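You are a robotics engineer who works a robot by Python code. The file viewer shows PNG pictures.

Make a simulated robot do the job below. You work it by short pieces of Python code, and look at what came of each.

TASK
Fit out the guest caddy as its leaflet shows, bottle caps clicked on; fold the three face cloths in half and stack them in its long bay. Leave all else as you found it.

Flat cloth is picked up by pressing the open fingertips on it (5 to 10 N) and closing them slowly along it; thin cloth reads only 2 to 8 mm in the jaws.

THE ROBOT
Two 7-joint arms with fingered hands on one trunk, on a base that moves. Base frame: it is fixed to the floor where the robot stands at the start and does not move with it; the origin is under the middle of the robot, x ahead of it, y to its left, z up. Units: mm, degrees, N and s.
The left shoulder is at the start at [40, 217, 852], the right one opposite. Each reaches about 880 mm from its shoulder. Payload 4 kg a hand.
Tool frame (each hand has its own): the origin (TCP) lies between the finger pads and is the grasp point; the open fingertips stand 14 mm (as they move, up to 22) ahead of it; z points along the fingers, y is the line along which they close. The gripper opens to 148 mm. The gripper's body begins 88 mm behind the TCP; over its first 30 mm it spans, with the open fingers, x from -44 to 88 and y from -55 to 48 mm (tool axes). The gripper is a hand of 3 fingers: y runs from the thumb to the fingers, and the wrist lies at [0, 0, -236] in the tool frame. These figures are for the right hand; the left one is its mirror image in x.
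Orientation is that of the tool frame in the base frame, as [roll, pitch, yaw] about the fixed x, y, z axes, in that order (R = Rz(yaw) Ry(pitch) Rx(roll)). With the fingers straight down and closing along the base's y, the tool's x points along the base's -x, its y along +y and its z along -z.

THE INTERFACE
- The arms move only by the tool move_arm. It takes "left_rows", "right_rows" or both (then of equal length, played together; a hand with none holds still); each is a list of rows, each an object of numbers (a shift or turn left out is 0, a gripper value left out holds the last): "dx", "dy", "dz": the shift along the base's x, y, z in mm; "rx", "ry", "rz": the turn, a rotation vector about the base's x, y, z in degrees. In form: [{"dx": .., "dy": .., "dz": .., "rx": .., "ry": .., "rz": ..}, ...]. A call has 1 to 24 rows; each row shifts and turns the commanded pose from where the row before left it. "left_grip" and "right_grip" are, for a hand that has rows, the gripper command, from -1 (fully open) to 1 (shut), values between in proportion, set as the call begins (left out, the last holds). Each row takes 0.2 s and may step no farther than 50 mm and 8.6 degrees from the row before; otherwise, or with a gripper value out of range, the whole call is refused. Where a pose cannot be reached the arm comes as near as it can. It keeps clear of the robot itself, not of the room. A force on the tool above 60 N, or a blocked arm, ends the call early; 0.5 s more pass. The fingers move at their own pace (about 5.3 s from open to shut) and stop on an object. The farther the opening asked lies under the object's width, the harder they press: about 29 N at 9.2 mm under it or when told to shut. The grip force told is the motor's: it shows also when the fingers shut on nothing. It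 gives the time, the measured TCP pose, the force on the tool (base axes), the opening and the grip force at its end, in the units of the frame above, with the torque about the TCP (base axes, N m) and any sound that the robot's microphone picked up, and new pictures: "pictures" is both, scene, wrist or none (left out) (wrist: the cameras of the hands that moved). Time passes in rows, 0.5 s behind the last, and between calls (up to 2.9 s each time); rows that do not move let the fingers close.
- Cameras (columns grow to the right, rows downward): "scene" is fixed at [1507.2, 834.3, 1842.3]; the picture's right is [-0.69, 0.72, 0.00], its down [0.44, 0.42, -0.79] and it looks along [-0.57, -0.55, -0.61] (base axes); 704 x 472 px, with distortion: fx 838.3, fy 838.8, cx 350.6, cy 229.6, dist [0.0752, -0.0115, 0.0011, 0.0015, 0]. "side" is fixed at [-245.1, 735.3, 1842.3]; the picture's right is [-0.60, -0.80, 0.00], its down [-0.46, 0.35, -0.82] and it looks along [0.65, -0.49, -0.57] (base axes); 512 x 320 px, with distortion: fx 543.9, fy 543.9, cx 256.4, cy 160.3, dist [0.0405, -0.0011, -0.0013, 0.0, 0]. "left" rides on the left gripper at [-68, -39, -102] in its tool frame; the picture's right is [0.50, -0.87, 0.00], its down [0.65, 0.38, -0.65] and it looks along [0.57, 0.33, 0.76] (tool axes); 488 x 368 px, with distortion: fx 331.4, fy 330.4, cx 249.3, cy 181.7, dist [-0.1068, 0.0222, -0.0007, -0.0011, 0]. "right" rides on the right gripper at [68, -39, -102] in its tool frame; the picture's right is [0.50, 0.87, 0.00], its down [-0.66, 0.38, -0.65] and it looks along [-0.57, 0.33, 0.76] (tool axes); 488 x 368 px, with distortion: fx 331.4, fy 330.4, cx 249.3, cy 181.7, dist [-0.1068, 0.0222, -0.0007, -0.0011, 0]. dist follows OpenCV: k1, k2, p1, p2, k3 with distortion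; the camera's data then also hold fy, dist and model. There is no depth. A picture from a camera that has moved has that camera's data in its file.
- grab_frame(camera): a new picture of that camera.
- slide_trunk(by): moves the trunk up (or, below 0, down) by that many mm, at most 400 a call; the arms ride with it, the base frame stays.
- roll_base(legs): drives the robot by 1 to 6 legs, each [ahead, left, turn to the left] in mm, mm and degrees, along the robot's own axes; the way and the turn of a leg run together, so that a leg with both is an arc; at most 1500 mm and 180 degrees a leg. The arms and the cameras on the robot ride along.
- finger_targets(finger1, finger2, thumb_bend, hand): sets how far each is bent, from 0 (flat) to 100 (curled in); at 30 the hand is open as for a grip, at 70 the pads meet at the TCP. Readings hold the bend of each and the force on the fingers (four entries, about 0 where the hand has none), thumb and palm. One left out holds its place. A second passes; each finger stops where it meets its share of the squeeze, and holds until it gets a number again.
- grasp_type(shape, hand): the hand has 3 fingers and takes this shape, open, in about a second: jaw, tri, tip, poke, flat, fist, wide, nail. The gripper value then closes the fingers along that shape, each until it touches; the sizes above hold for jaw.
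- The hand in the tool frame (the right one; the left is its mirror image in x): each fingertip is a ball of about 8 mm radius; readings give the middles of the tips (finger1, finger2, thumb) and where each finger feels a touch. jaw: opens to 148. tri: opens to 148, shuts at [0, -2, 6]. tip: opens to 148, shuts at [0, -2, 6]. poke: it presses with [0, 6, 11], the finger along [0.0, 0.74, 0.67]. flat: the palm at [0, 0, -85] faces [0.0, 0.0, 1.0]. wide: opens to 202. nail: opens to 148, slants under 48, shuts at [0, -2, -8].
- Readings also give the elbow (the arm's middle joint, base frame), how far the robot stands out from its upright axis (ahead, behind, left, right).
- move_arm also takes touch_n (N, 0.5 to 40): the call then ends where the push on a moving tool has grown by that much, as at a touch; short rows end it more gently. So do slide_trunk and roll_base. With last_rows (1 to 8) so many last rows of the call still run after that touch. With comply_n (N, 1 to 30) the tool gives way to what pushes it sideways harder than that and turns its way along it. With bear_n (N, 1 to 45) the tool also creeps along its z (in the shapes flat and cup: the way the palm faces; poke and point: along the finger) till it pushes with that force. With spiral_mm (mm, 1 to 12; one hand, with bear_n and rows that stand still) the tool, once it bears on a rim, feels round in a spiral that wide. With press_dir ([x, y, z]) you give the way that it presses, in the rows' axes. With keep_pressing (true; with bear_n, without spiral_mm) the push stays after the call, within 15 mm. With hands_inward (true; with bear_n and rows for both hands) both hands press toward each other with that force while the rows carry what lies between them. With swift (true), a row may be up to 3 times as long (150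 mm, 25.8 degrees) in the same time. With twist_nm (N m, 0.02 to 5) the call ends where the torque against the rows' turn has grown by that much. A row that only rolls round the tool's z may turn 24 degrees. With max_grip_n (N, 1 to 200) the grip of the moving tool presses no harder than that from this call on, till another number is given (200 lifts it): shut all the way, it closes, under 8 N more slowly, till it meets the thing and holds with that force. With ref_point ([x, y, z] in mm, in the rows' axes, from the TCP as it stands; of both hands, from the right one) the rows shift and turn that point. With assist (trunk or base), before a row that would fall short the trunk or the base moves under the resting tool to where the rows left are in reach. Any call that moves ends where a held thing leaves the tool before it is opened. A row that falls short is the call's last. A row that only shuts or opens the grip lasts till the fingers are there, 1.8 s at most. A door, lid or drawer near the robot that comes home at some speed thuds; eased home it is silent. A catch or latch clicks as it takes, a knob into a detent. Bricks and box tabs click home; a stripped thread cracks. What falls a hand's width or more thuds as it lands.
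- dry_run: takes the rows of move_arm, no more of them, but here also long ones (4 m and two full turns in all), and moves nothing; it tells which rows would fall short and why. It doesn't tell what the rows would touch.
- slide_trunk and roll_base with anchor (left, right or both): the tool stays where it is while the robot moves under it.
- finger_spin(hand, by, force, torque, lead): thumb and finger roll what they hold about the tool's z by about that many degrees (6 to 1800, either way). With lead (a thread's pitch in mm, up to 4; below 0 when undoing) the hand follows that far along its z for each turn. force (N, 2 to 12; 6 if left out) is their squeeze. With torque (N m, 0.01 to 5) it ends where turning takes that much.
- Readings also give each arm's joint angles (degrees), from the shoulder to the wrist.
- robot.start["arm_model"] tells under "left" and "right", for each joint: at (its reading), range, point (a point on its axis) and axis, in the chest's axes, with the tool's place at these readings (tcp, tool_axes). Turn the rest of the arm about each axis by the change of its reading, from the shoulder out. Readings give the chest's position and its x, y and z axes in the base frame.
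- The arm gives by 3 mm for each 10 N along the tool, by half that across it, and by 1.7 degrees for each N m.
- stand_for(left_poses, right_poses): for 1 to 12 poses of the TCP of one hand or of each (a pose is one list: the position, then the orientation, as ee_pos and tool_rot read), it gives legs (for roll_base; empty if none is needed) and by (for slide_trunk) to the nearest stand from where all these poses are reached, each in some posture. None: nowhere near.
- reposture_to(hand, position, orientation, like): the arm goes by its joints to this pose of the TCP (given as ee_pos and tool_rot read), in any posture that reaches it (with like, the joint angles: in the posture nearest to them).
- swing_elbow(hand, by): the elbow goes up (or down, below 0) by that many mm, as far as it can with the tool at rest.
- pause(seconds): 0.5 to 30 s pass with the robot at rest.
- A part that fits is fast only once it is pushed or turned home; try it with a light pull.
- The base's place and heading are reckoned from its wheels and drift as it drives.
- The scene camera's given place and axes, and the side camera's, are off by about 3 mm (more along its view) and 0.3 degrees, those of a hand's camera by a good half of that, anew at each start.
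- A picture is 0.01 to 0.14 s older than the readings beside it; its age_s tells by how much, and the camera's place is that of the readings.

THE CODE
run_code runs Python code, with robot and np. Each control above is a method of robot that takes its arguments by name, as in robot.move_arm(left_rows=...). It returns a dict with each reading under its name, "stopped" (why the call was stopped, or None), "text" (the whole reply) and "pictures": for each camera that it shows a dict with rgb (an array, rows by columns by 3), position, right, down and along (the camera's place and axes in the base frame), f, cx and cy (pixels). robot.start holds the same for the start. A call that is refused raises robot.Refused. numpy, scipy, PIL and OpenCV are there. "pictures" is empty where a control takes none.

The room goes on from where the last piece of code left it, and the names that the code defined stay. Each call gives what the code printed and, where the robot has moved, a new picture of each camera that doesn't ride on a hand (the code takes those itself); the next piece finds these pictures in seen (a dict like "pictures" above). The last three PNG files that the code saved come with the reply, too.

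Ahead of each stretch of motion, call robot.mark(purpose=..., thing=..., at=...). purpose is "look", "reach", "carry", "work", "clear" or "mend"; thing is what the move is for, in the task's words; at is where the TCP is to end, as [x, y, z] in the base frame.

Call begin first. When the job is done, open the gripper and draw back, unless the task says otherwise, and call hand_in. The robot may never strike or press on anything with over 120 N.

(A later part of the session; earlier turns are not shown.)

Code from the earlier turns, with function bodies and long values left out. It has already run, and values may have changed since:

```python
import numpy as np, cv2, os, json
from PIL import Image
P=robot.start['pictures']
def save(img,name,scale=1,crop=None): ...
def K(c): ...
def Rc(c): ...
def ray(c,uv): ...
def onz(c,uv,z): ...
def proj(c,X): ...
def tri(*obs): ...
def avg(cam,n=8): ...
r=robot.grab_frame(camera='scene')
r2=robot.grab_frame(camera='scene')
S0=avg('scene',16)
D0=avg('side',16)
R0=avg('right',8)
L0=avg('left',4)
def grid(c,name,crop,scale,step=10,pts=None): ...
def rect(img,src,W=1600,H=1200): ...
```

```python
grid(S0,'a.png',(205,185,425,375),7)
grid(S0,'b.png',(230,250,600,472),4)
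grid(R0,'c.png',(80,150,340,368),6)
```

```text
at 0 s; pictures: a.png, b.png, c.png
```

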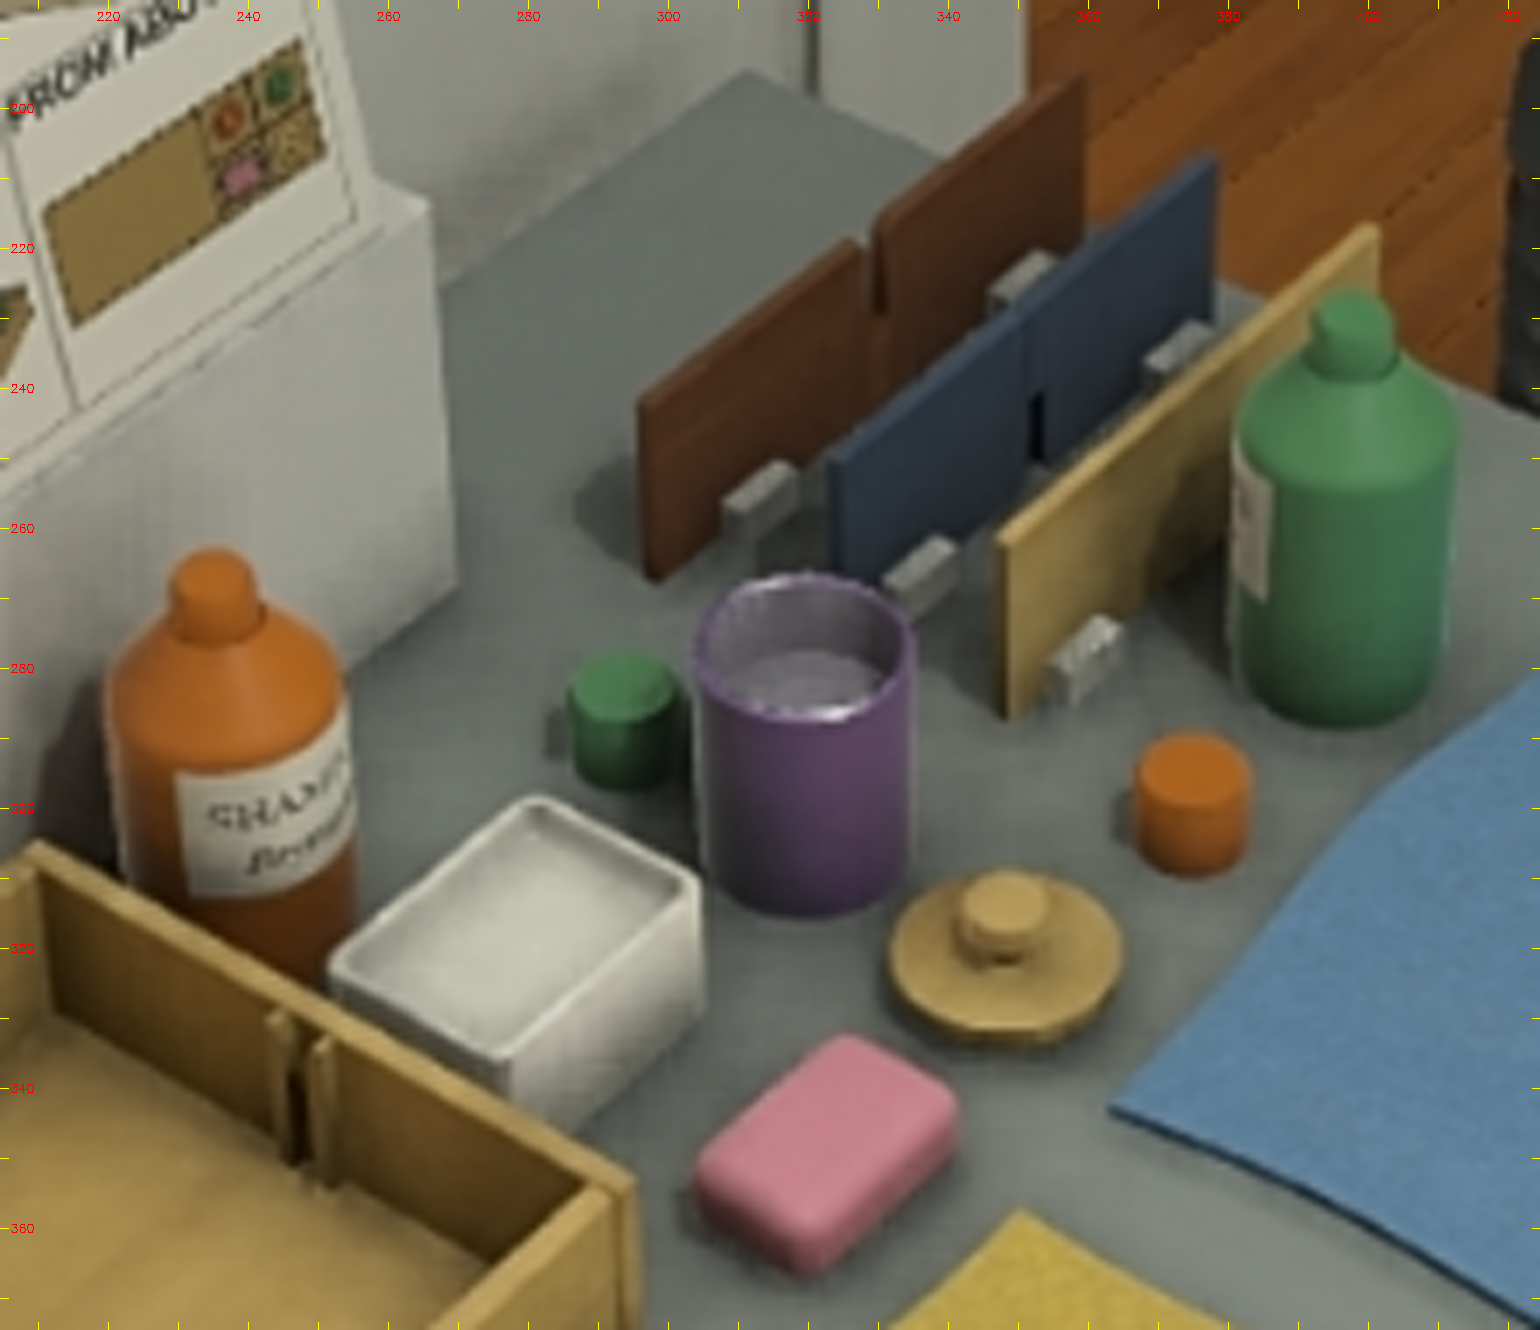

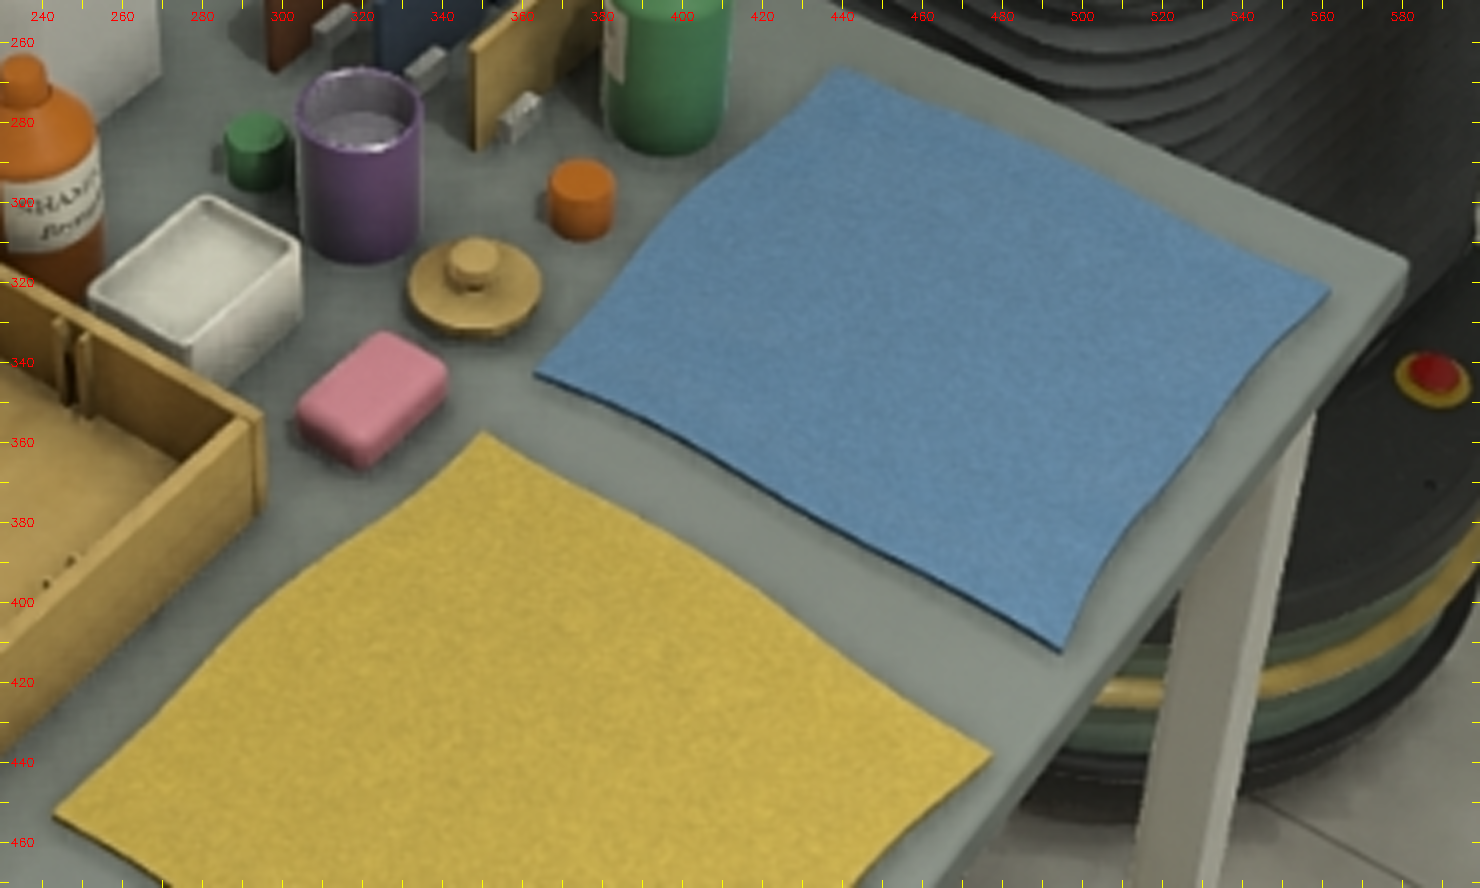

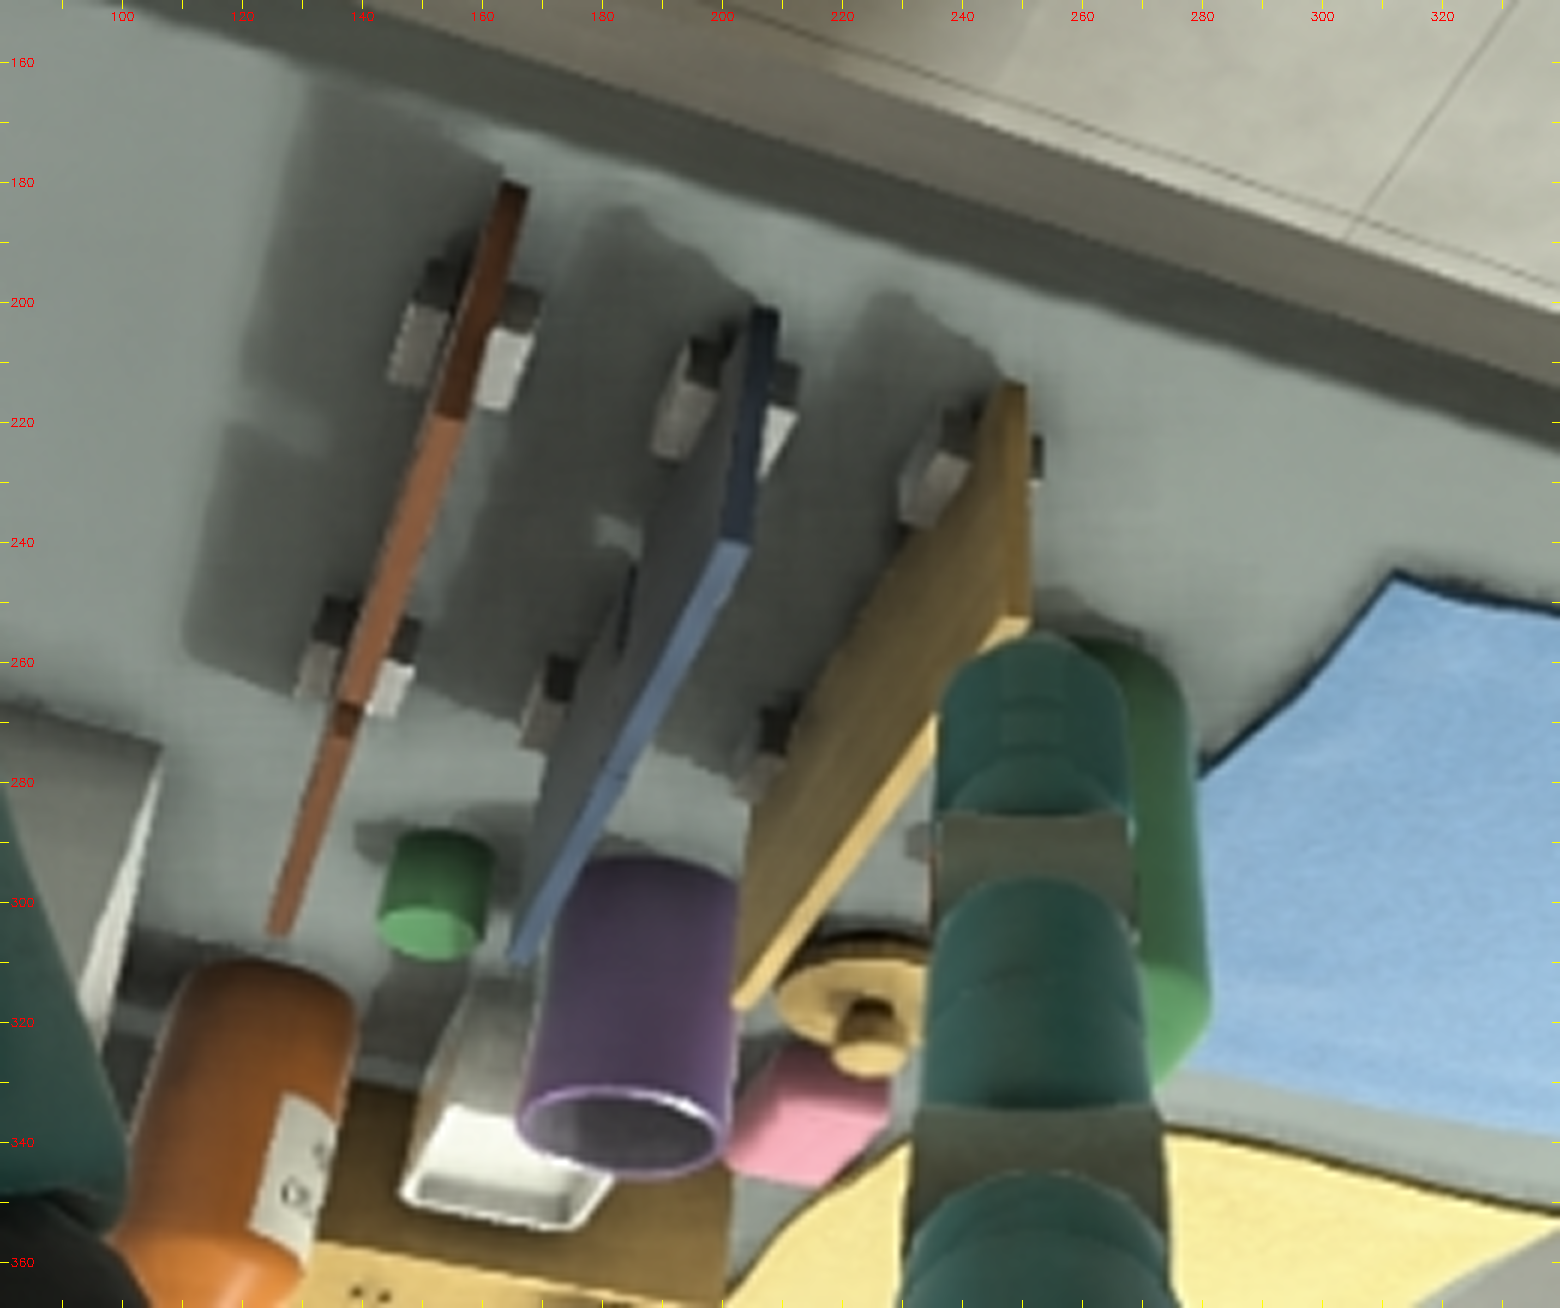

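```python
def px(x,y,crop,s): return (crop[0]+(x+.5)/s-.5, crop[1]+(y+.5)/s-.5)
sa=lambda x,y:(S0,px(x,y,(205,185),7))
sb=lambda x,y:(S0,px(x,y,(230,250),4))
sc=lambda x,y:(S0,px(x,y,(0,280),5))
dc=lambda x,y:(D0,px(x,y,(90,90),7))
d3=lambda x,y:(D0,px(x,y,(0,0),3))
rc=lambda x,y:(R0,px(x,y,(80,150),6))
T={
'yel cloth corner near-back':[sa(1022,1209),dc(762,884)],
'blue cloth far-back':[sa(1110,1107),dc(838,930)],
'yel cloth far-back':[sb(52,815),dc(436,604)],
'yel cloth near-front':[sb(992,755),dc(204,1177)],
'blue far front':[sb(1061,651),d3(402,806)],
'blue near back':[sb(840,66),rc(1395,572)],
'caddy top near-front':[sa(636,1181),dc(727,650)],
'caddy bot near-front':[sc(1482,487),dc(735,743)],
'orange bottle top':[sa(213,571),dc(1091,412)],
'green bottle top':[sa(1353,316),dc(1236,862)],
'orange cap top':[sa(1193,768),dc(1074,959)],
'green cap top':[sa(623,685),dc(1215,738),rc(428,932)],
'jar top':[sa(805,646),dc(1108,712),rc(622,1131)],
'lid knob top':[sa(1005,899),dc(963,856),rc(869,1053)],
'soap top':[sa(828,1135),dc(820,785)],
'dish top':[sa(515,927),dc(966,644)],
'tan far top':[sa(1003,538),dc(1213,822),rc(742,1003)],
'tan near top':[sa(1373,226),rc(1015,621)],
'tan near bot':[sa(1373,226),rc(1015,621)],
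'blue far top':[sa(836,456),dc(1314,762),rc(517,959)],
'blue near top':[sa(1211,157),rc(735,542)],
'brown far top':[sa(645,403),dc(1386,689),rc(278,933)],
'brown near top':[sa(1080,74),rc(451,419)],
'table near back':[sa(748,68),(R0,(50.5,130))],
'floor tab':[sc(857,692),dc(641,467)],
'slot1 back top':[sc(590,512),dc(751,302)],
'slot2 back top':[sc(840,320),dc(890,388)],
'shelf near front top':[sa(430,205),dc(1398,472)],
'shelf far front top':[sc(278,422),dc(710,88)],
'leaflet top near':[(S0,(222.5,56)),d3(905,160)],
'leaflet bot near':[sa(385,225),dc(1362,447)],
}
for k,v in T.items(): print(k,tri(*v))
```

```text
yel cloth corner near-back (array([795.8, 157.8, 821.8]), [1.2, 1.2])
blue cloth far-back (array([755. , 148.1, 820. ]), [0.6, 0.6])
yel cloth far-back (array([1045.5,  174.1,  821.3]), [0.1, 0.1])
yel cloth near-front (array([782.2, 409.3, 819.2]), [1.4, 1.4])
blue far front (array([723.5, 397.2, 819.8]), [0.2, 0.2])
blue near back (array([504.9, 117.3, 821.1]), [3.4, 3.4])
caddy top near-front (array([882.9, 118.2, 869.1]), [0.2, 0.2])
caddy bot near-front (array([884.9, 117.7, 816.6]), [0.8, 0.8])
orange bottle top (array([856.7, -53.1, 935.1]), [0.7, 0.7])
green bottle top (array([588.7,  76.4, 932.3]), [0.3, 0.3])
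orange cap top (array([666.4,  94.6, 839.4]), [0.8, 0.8])
green cap top (array([743.6, -31.7, 840.5]), [3.0, 2.1, 3.0])
jar top (array([736.3,  28.8, 885.8]), [2.5, 1.4, 3.0])
lid knob top (array([737.4, 100. , 846. ]), [3.4, 1.0, 3.5])
soap top (array([819.4, 115.1, 835.6]), [0.3, 0.3])
dish top (array([838. ,  27.6, 858.3]), [0.4, 0.4])
tan far top (array([664.8,  30.2, 878.3]), [3.6, 1.9, 3.5])
tan near top (array([498.4,  11.7, 878.8]), [3.4, 3.4])
tan near bot (array([498.4,  11.7, 878.8]), [3.4, 3.4])
blue far top (array([670.9, -25.1, 878.4]), [3.1, 2.5, 3.2])
blue near top (array([504.7, -43.5, 877.7]), [2.9, 2.9])
brown far top (array([690.1, -78. , 878.3]), [2.7, 2.6, 3.1])
brown near top (array([500. , -99.3, 876.6]), [2.1, 2.1])
table near back (array([ 499.4, -237.6,  810.2]), [3.2, 3.2])
floor tab (array([1079.7,   47.3,  825.1]), [0.9, 0.9])
slot1 back top (array([1111.5,  -35.9,  868.8]), [0.6, 0.6])
slot2 back top (array([1009.5,  -47.9,  868.4]), [0.4, 0.4])
shelf near front top (array([ 730.1, -117. ,  945.8]), [0.8, 0.8])
shelf far front top (array([1183.5,  -63.1,  944.3]), [0.6, 0.6])
leaflet top near (array([ 754.5, -165. , 1246.5]), [0.5, 0.5])
leaflet bot near (array([ 748.3, -112.9,  950.7]), [0.2, 0.2])
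at 0 s; pictures: none, as the robot has not moved
```

```python
def topdown(c,z,xr,yr,s=1.0,step=100,M=None):
    xs=np.arange(xr[0],xr[1],1/s); ys=np.arange(yr[1],yr[0],-1/s)
    X,Y=np.meshgrid(xs,ys); Pw=np.stack([X.ravel(),Y.ravel(),np.full(X.size,z)],1)
    if M is not None: Pw=Pw@M[:3,:3].T+M[:3,3]
    Xc=(Pw-np.array(c['position']))@Rc(c).T
    x=Xc[:,0]/Xc[:,2];y=Xc[:,1]/Xc[:,2];r2=x*x+y*y;k1,k2,p1,p2,k3=c['dist']
    f=1+k1*r2+k2*r2*r2
    u=(x*f+2*p1*x*y+p2*(r2+2*x*x))*c['f']+c['cx']; v=(y*f+p1*(r2+2*y*y)+2*p2*x*y)*c['fy']+c['cy']
    bad=(Xc[:,2]<1)|(r2>1.6); u[bad]=-100
    im=cv2.remap(c['rgb'],u.reshape(X.shape).astype(np.float32),v.reshape(X.shape).astype(np.float32),cv2.INTER_CUBIC).copy()
    if step:
      ov=im.copy()
      for gx in np.arange(np.ceil(xr[0]/step)*step,xr[1],step):
        a=int(round((gx-xr[0])*s)); cv2.line(ov,(a,0),(a,im.shape[0]),(255,255,255),1); cv2.putText(im,str(int(gx)),(a+2,12),0,0.4,(255,0,0),1); cv2.putText(ov,str(int(gx)),(a+2,12),0,0.4,(255,0,0),1)
      for gy in np.arange(np.ceil(yr[0]/step)*step,yr[1],step):
        a=int(round((yr[1]-gy)*s)); cv2.line(ov,(0,a),(im.shape[1],a),(255,255,255),1); cv2.putText(im,str(int(gy)),(2,a-2),0,0.4,(255,0,0),1); cv2.putText(ov,str(int(gy)),(2,a-2),0,0.4,(255,0,0),1)
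      im=cv2.addWeighted(im,.7,ov,.3,0)
    return im
Image.fromarray(topdown(D0,818,(400,1600),(-300,600),1.3)).save('a.png')
Image.fromarray(topdown(S0,818,(400,1600),(-300,600),1.3)).save('b.png')
a=topdown(S0,0,(-1200,2600),(-800,1600),0.4,200);b=topdown(D0,0,(-1200,2600),(-800,1600),0.4,200);c=topdown(L0,0,(-1200,2600),(-800,1600),0.4,200)
m=np.where(a.sum(2,keepdims=True)>240,a,b); 
Image.fromarray(np.maximum(np.maximum(a,b),c)).save('c.png')
```

```text
at 0 s; pictures: a.png, b.png, c.png
```

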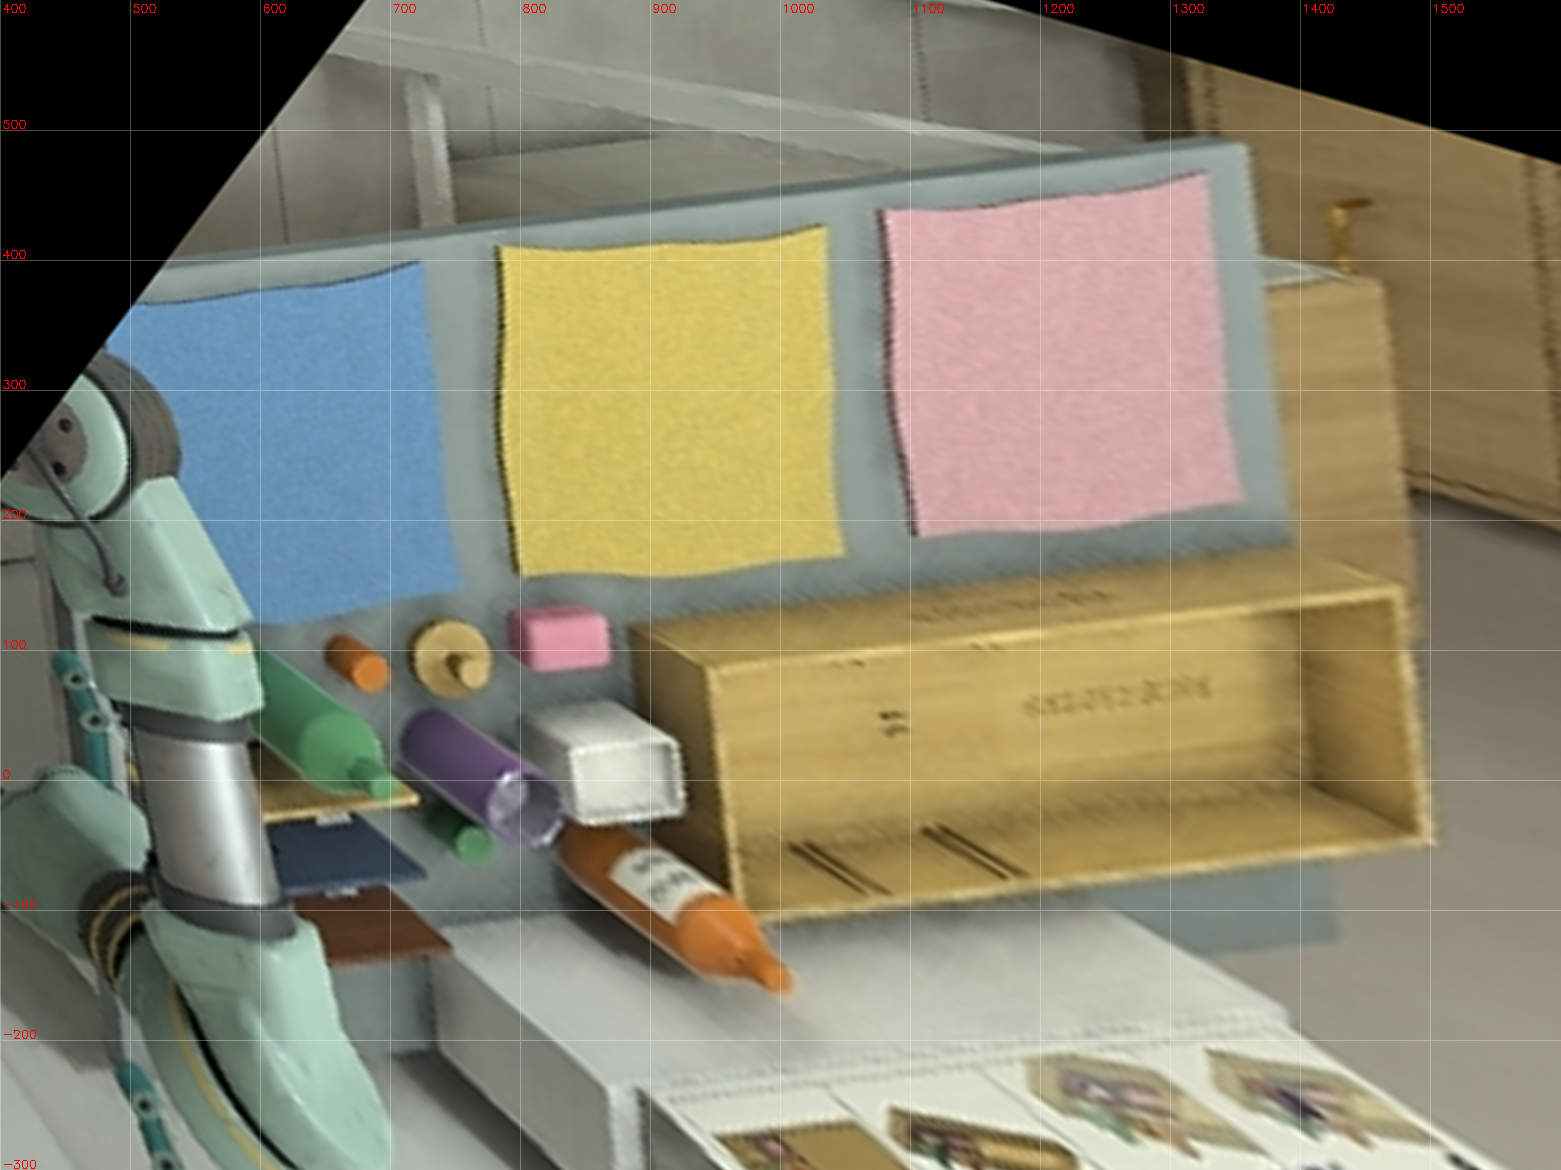

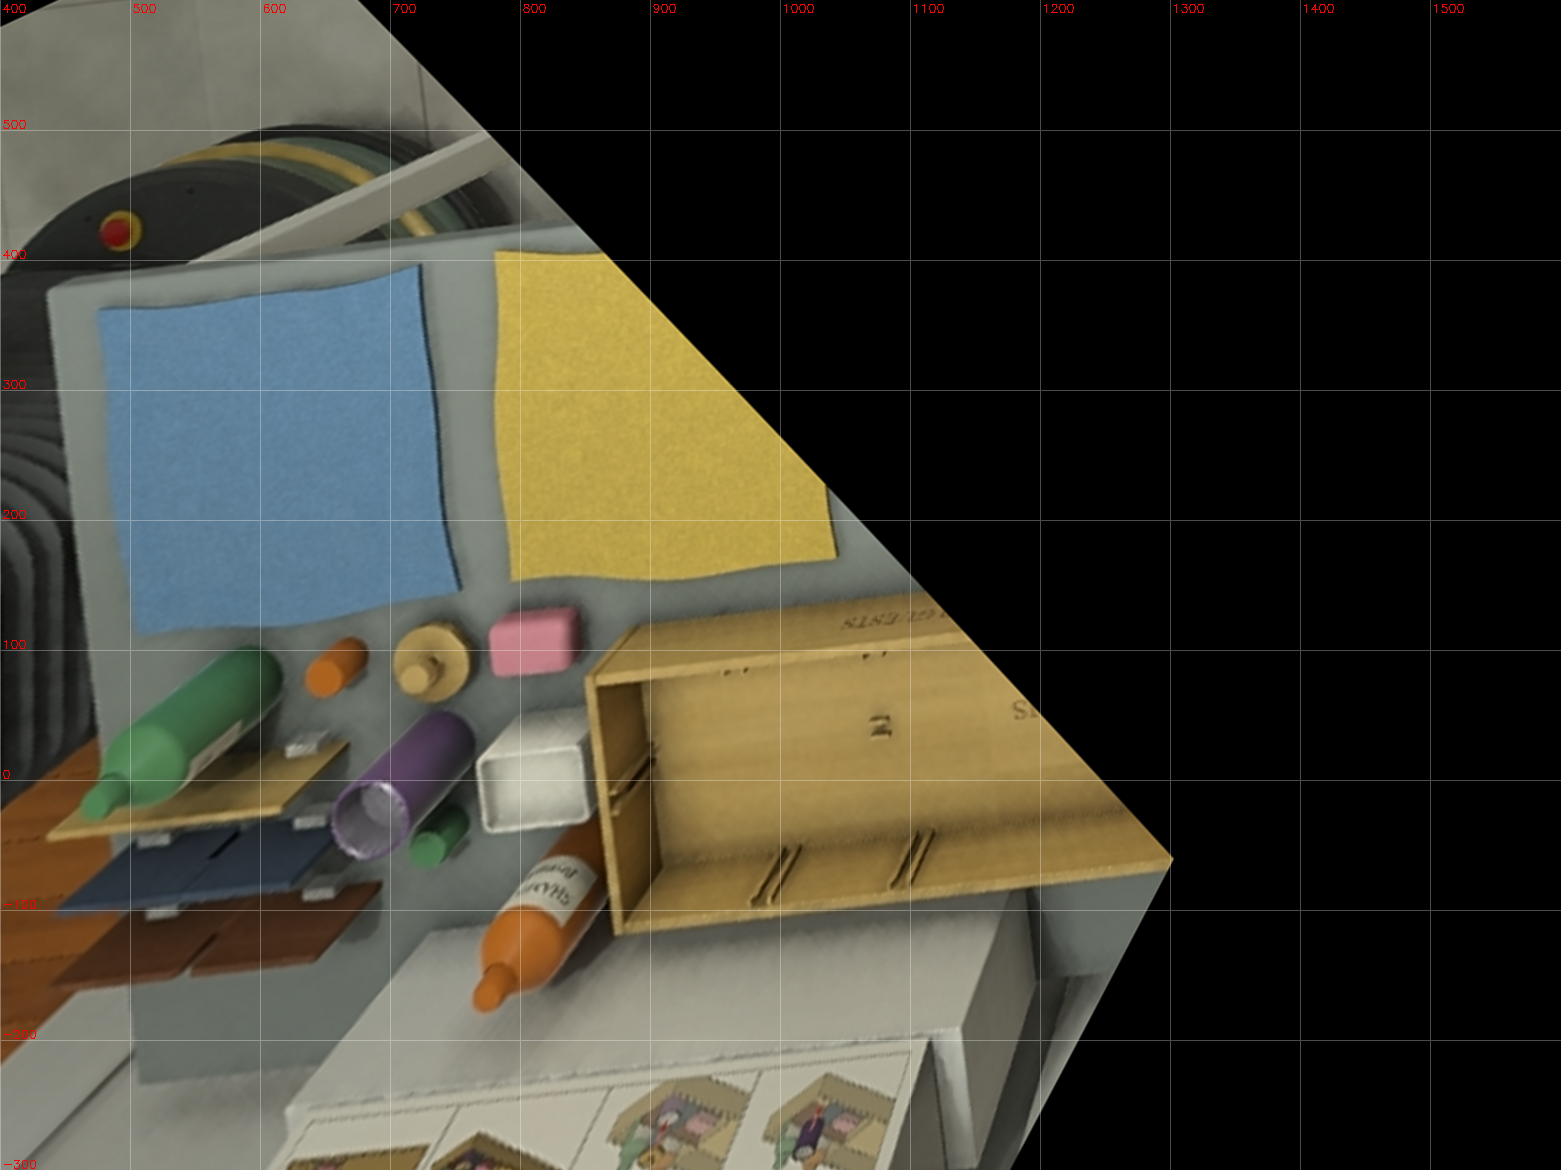

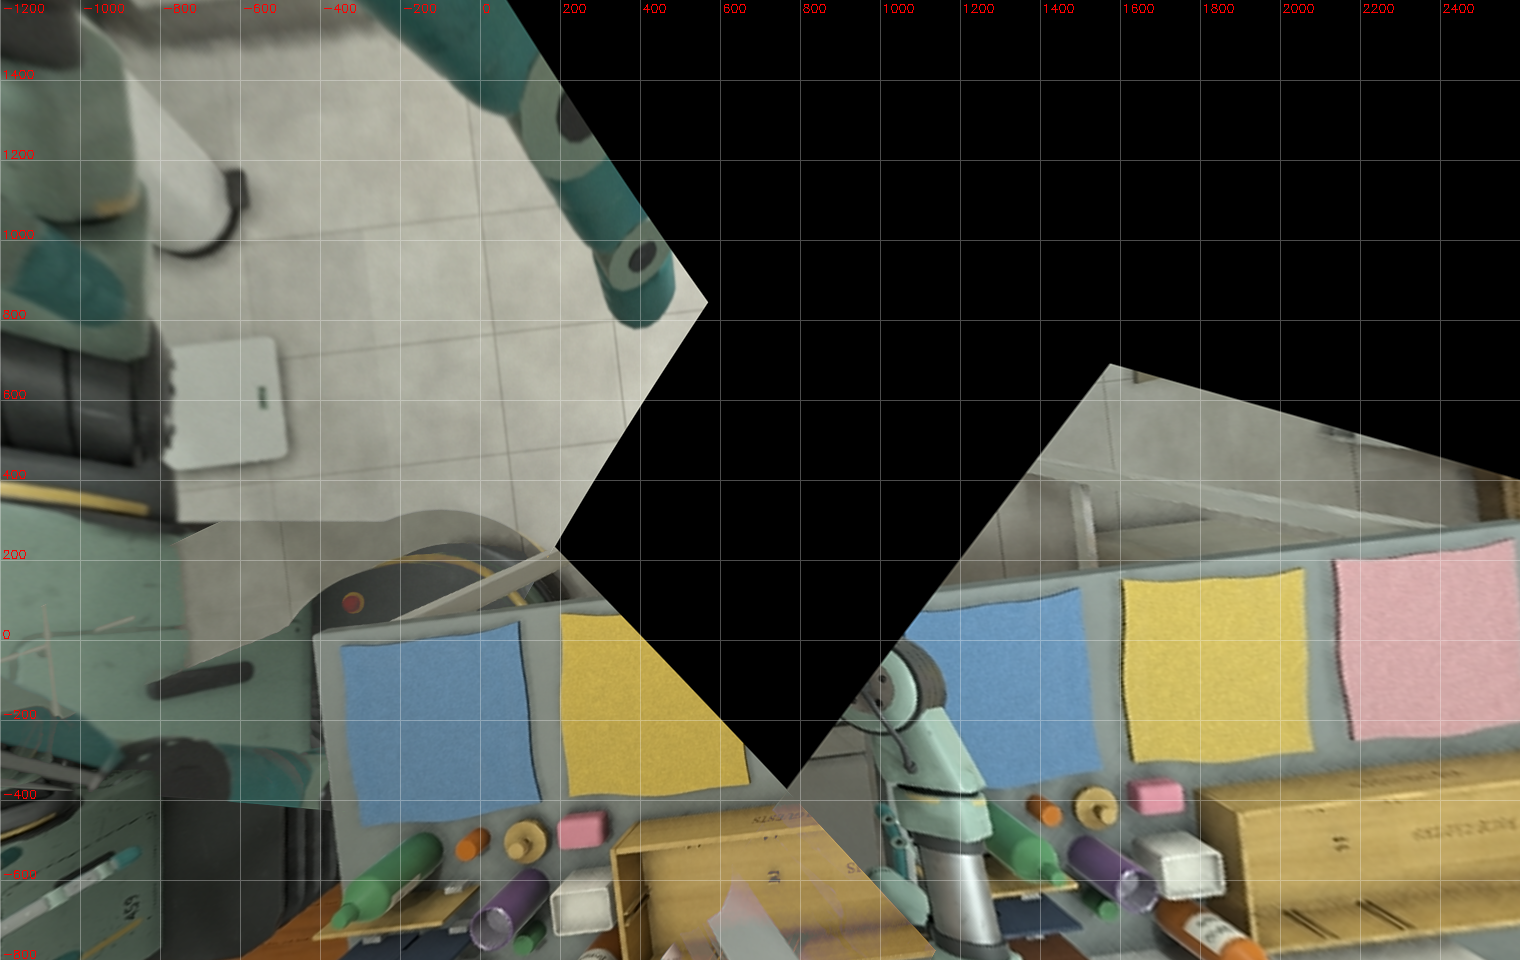

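```python
grid(S0,'a.png',(400,0,704,472),3)
grid(L0,'b.png',(0,0,488,368),3)
grid(R0,'c.png',(0,0,488,368),3)
```

```text
at 0 s; pictures: a.png, b.png, c.png
```

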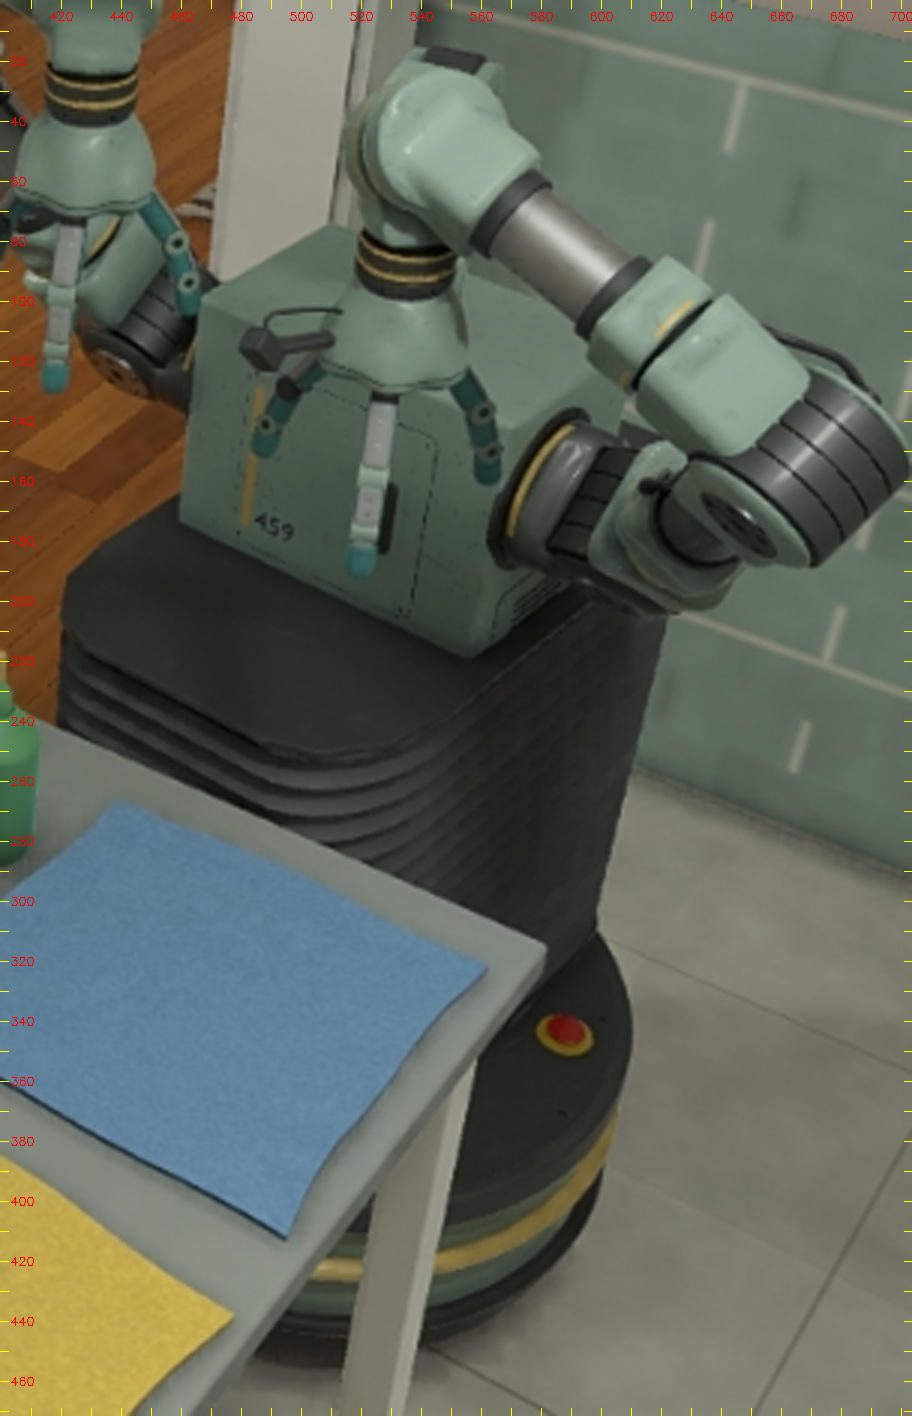

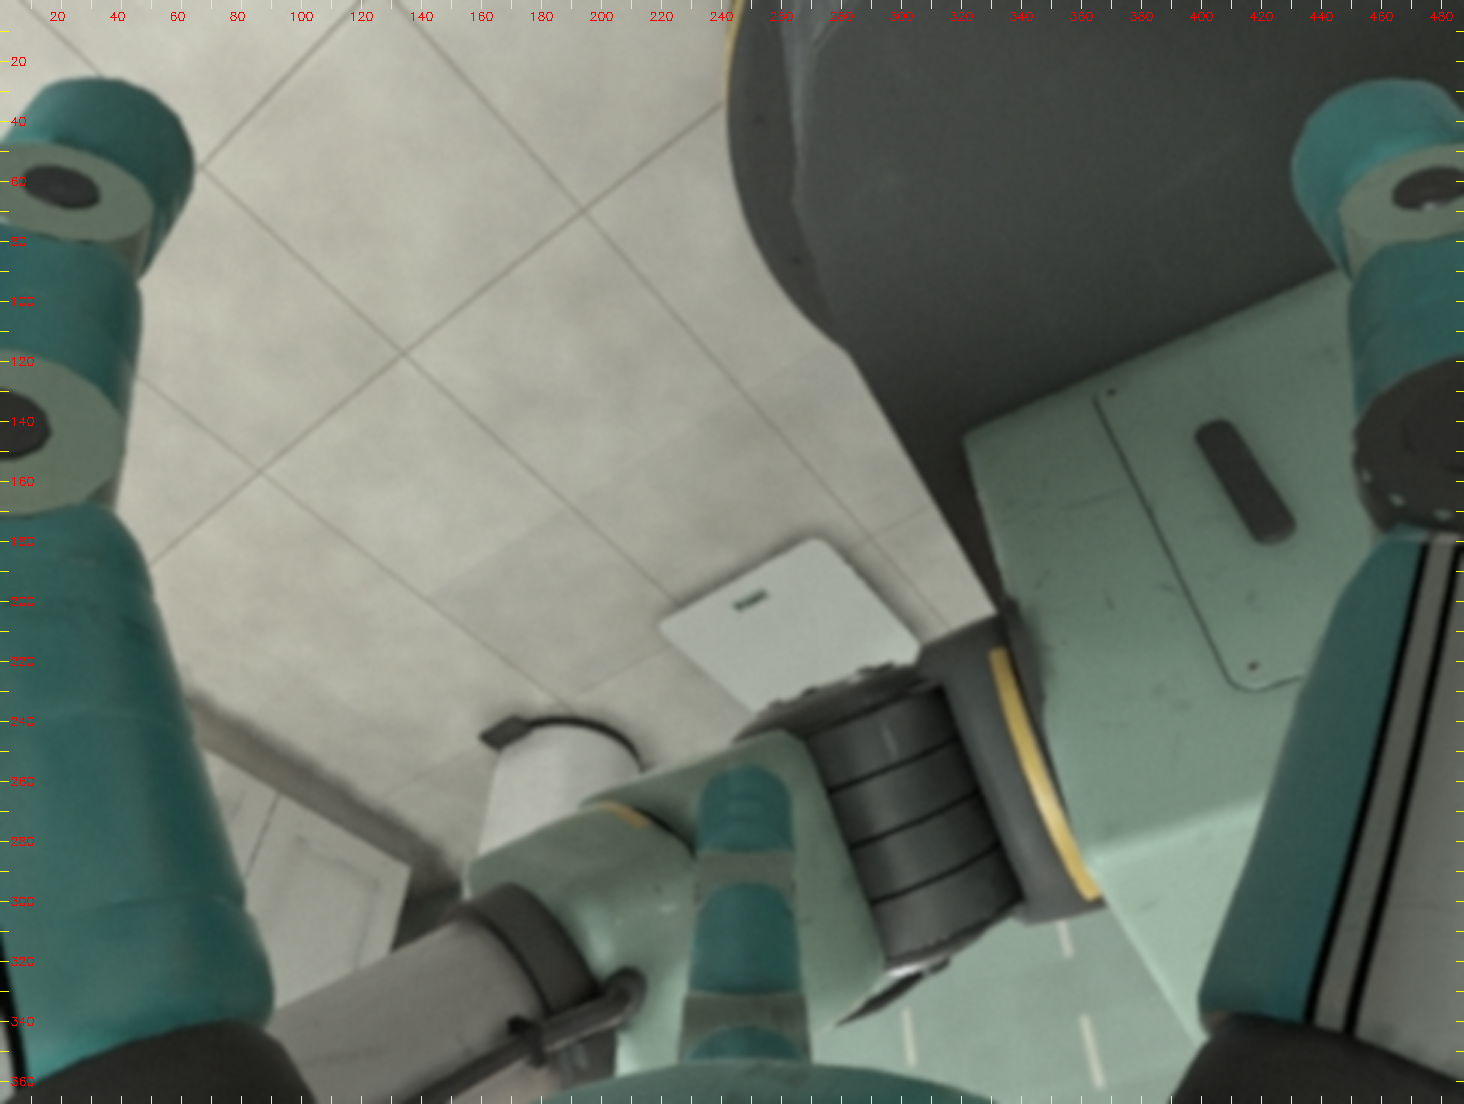

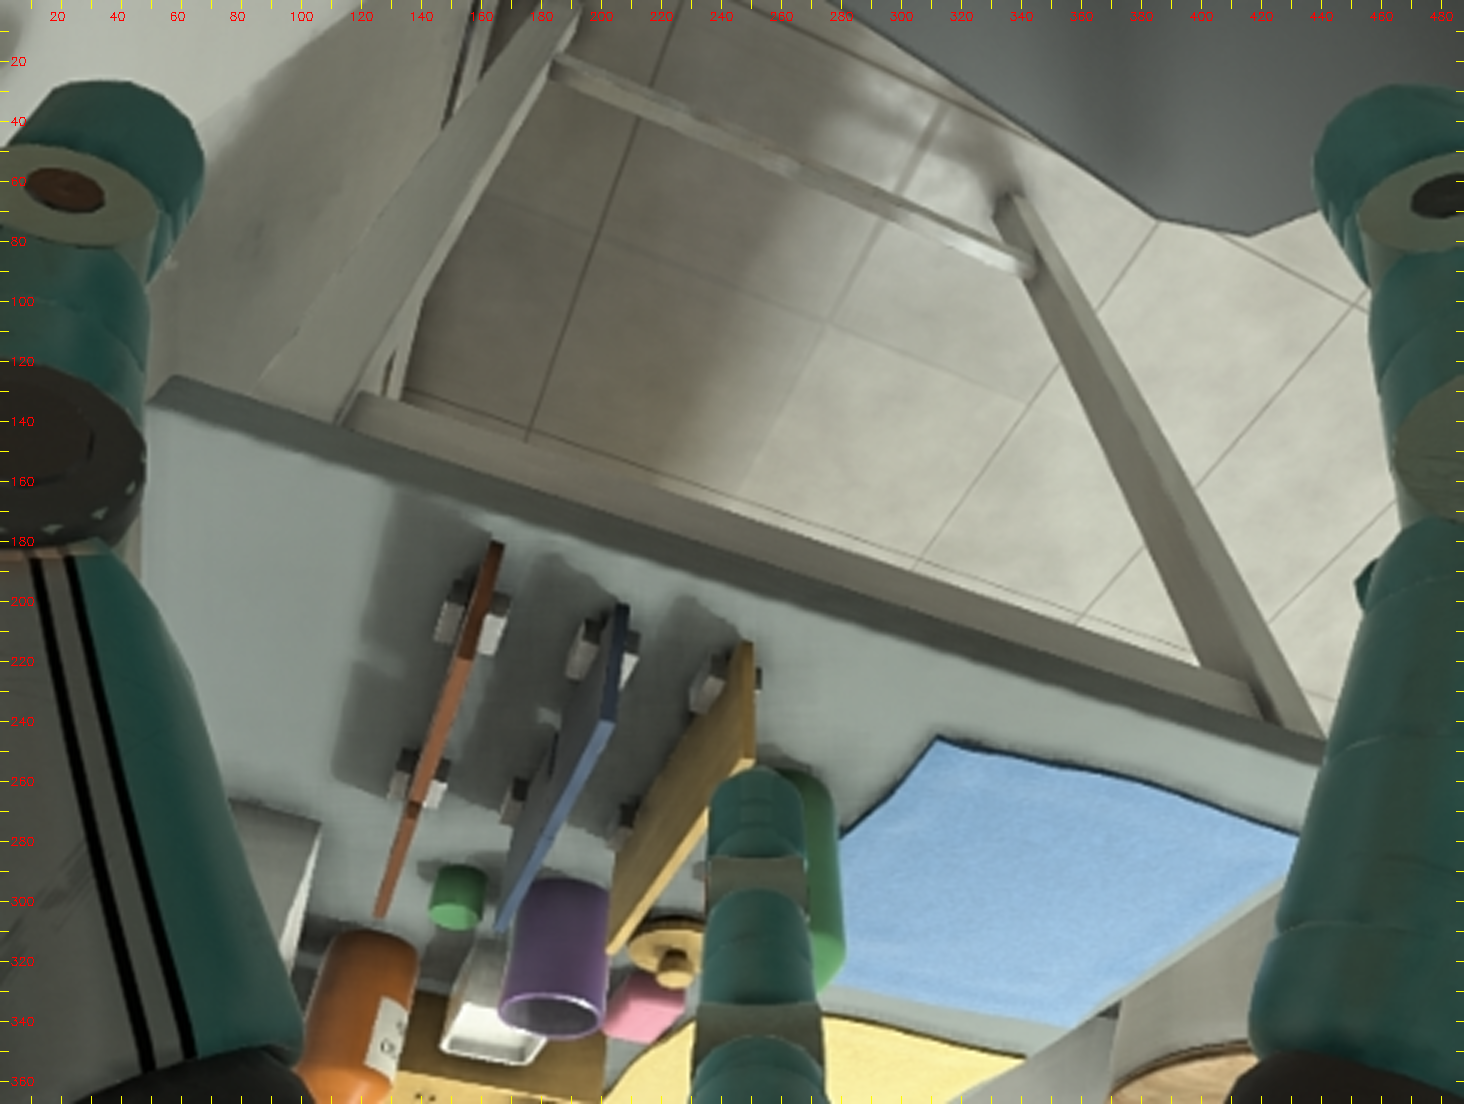

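```python
s3=lambda x,y:(S0,px(x,y,(400,0),3)); l3=lambda x,y:(L0,px(x,y,(0,0),3)); r3=lambda x,y:(R0,px(x,y,(0,0),3))
X,e=tri(s3(470,657),l3(965,437)); print('chest bottom FL',X,e)
zt=X[2]
for p in [(62,612),(68,575),(110,535),(270,750),(330,752),(400,738),(450,705),(560,612),(180,520)]: print(p,onz(*s3(*p),zt).round())
for p in [(830,0),(1155,217),(1250,236),(1315,213)]: print('r',p,onz(*r3(*p),zt).round())
for p in [(850,355),(795,205),(995,612)]: print('l',p,onz(*l3(*p),zt).round())
print('chest top',tri(s3(505,425),l3(1085,865)))
print('leg foot',onz(*r3(1010,197),0).round())
print('far leg', onz(*d3(240,890),130).round(), onz(*d3(240,890),0).round())
print('table corner',onz(*s3(546,945),817).round(),onz(*d3(55,497),817).round(),onz(*d3(523,307),817).round())
for p in [(0,885),(22,915),(0,925),(15,690),(0,700),(0,565),(90,530)]: print(p,onz(*d3(*p),0).round())
for p in [(190,690),(440,850)]: print('vanity',p,onz(*l3(*p),0).round())
import inspect
print([m for m in dir(robot) if not m.startswith('_')])
```

```text
chest bottom FL [106.8 133.7 728.9] [3.4, 3.4]
(62, 612) [ 274. -121.  729.]
(68, 575) [ 233. -149.  729.]
(110, 535) [ 168. -160.  729.]
(270, 750) [302.  92. 729.]
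(330, 752) [275. 124. 729.]
(400, 738) [228. 150. 729.]
(450, 705) [171. 155. 729.]
(560, 612) [ 17. 151. 729.]
(180, 520) [ 113. -133.  729.]
r (830, 0) [280. -76. 729.]
r (1155, 217) [280.  80. 729.]
r (1250, 236) [265. 120. 729.]
r (1315, 213) [243. 136. 729.]
l (850, 355) [162. 160. 729.]
l (795, 205) [226. 150. 729.]
l (995, 612) [ -0. 161. 729.]
chest top (array([124.2, 133.7, 937.1]), [2.9, 2.9])
leg foot [449. 336.   0.]
far leg [1369.  410.  130.] [1492.  385.    0.]
table corner [435. 376. 817.] [1359.  487.  817.] [1425. -124.  817.]
(0, 885) [1709.  654.    0.]
(22, 915) [1634.  646.    0.]
(0, 925) [1635.  675.   -0.]
(15, 690) [2121.  514.    0.]
(0, 700) [2111.  540.    0.]
(0, 565) [2481.  435.    0.]
(90, 530) [2490.  271.    0.]
vanity (190, 690) [-257. 1529.    0.]
vanity (440, 850) [-835. 1482.    0.]
['Refused', 'start']
at 0 s; pictures: none, as the robot has not moved
```

```python
from scipy.spatial.transform import Rotation as Rot
from scipy.optimize import least_squares
c=topdown(R0,0,(-200,2600),(-400,2000),0.45,200); Image.fromarray(c).save('a.png')
AM=robot.start['arm_model']
def fk(side,q,full=False):
    m=AM[side]; R=np.eye(3); t=np.zeros(3); pts=[]
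    for i in range(7):
        a=np.array(m['axis'][i]); a=a/np.linalg.norm(a); p=np.array(m['point'][i])
        pts.append(R@p+t)
        Ri=Rot.from_rotvec(a*np.radians(q[i]-m['at'][i])).as_matrix()
        t=t+R@(p-Ri@p); R=R@Ri
    Rt=R@np.array(m['tool_axes']).T
    return (R@np.array(m['tcp'])+t,Rt,np.array(pts)) if full else (R@np.array(m['tcp'])+t,Rt)
print(np.round(fk('right',AM['right']['at'])[1],2))
def Rz(a): return Rot.from_euler('z',a,degrees=True).as_matrix()
def Rdown(yaw): # tool pointing down; yaw=0: tool y along +y, tool x along -x
    return Rz(yaw)@np.diag([-1.,1,-1])
def ik(side,p,R,q0,w=0.02):
    rg=np.array(AM[side]['range']); q0=np.clip(q0,rg[:,0]+1,rg[:,1]-1)
    def f(q):
        pp,RR=fk(side,q); return np.r_[pp-p,np.degrees(Rot.from_matrix(RR@R.T).as_rotvec())*3,w*(q-q0)]
    s=least_squares(f,q0,bounds=(rg[:,0],rg[:,1])); return s.x,np.linalg.norm(s.fun[:6])
TH=6.8; O=np.array([435.,376.]); eU=np.array([np.cos(np.radians(TH)),np.sin(np.radians(TH))]); eD=np.array([eU[1],-eU[0]])
def UD(p): p=np.array(p[:2])-O; return np.array([p@eU,p@eD]).round(1)
def XY(u,d): return O+u*eU+d*eD
for k,v in T.items(): 
    X,_=tri(*v); print(k,UD(X),X[2])
print(robot.stand_for(right_poses=[[581,21,868,180,0,186.8],[595,-88,868,180,0,186.8],[1101,53,875,180,0,96.8],[857,-53,925,180,0,6.8]])['text'])
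```

```text
[[-1.    0.    0.01]
 [ 0.    1.    0.  ]
 [-0.01  0.   -1.  ]]
yel cloth corner near-back [332.4 259.4] 821.8
blue cloth far-back [290.8 264.2] 820.0
yel cloth far-back [582.3 272.8] 821.3
yel cloth near-front [348.7   8. ] 819.2
blue far front [289.   13.1] 819.8
blue near back [ 38.8 265.2] 821.1
caddy top near-front [414.2 309. ] 869.1
caddy bot near-front [416.2 309.8] 816.6
orange bottle top [367.9 476. ] 935.1
green bottle top [117.1 315.7] 932.3
orange cap top [196.5 306.8] 839.4
green cap top [258.2 441.4] 840.5
jar top [258.1 380.4] 885.8
lid knob top [267.6 309.9] 846.0
soap top [350.8 304.6] 835.6
dish top [358.9 393.7] 858.3
tan far top [187.2 370.6] 878.3
tan near top [ 19.8 369.2] 878.8
tan near bot [ 19.8 369.2] 878.8
blue far top [186.7 426.2] 878.4
blue near top [ 19.5 424.8] 877.7
brown far top [199.6 481. ] 878.3
brown near top [  8.3 479.7] 876.6
table near back [ -8.7 616.9] 810.2
floor tab [601.2 402.7] 825.1
slot1 back top [623.  489.1] 868.8
slot2 back top [520.3 488.9] 868.4
shelf near front top [234.7 524.5] 945.8
shelf far front top [691.2 524.6] 944.3
leaflet top near [253.2 575. ] 1246.5
leaflet bot near [253.2 522.6] 950.7
legs: [[675.0, 600.0, 0.0]]
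by: 200.0
at 0 s; pictures: scene, side, a.png
```

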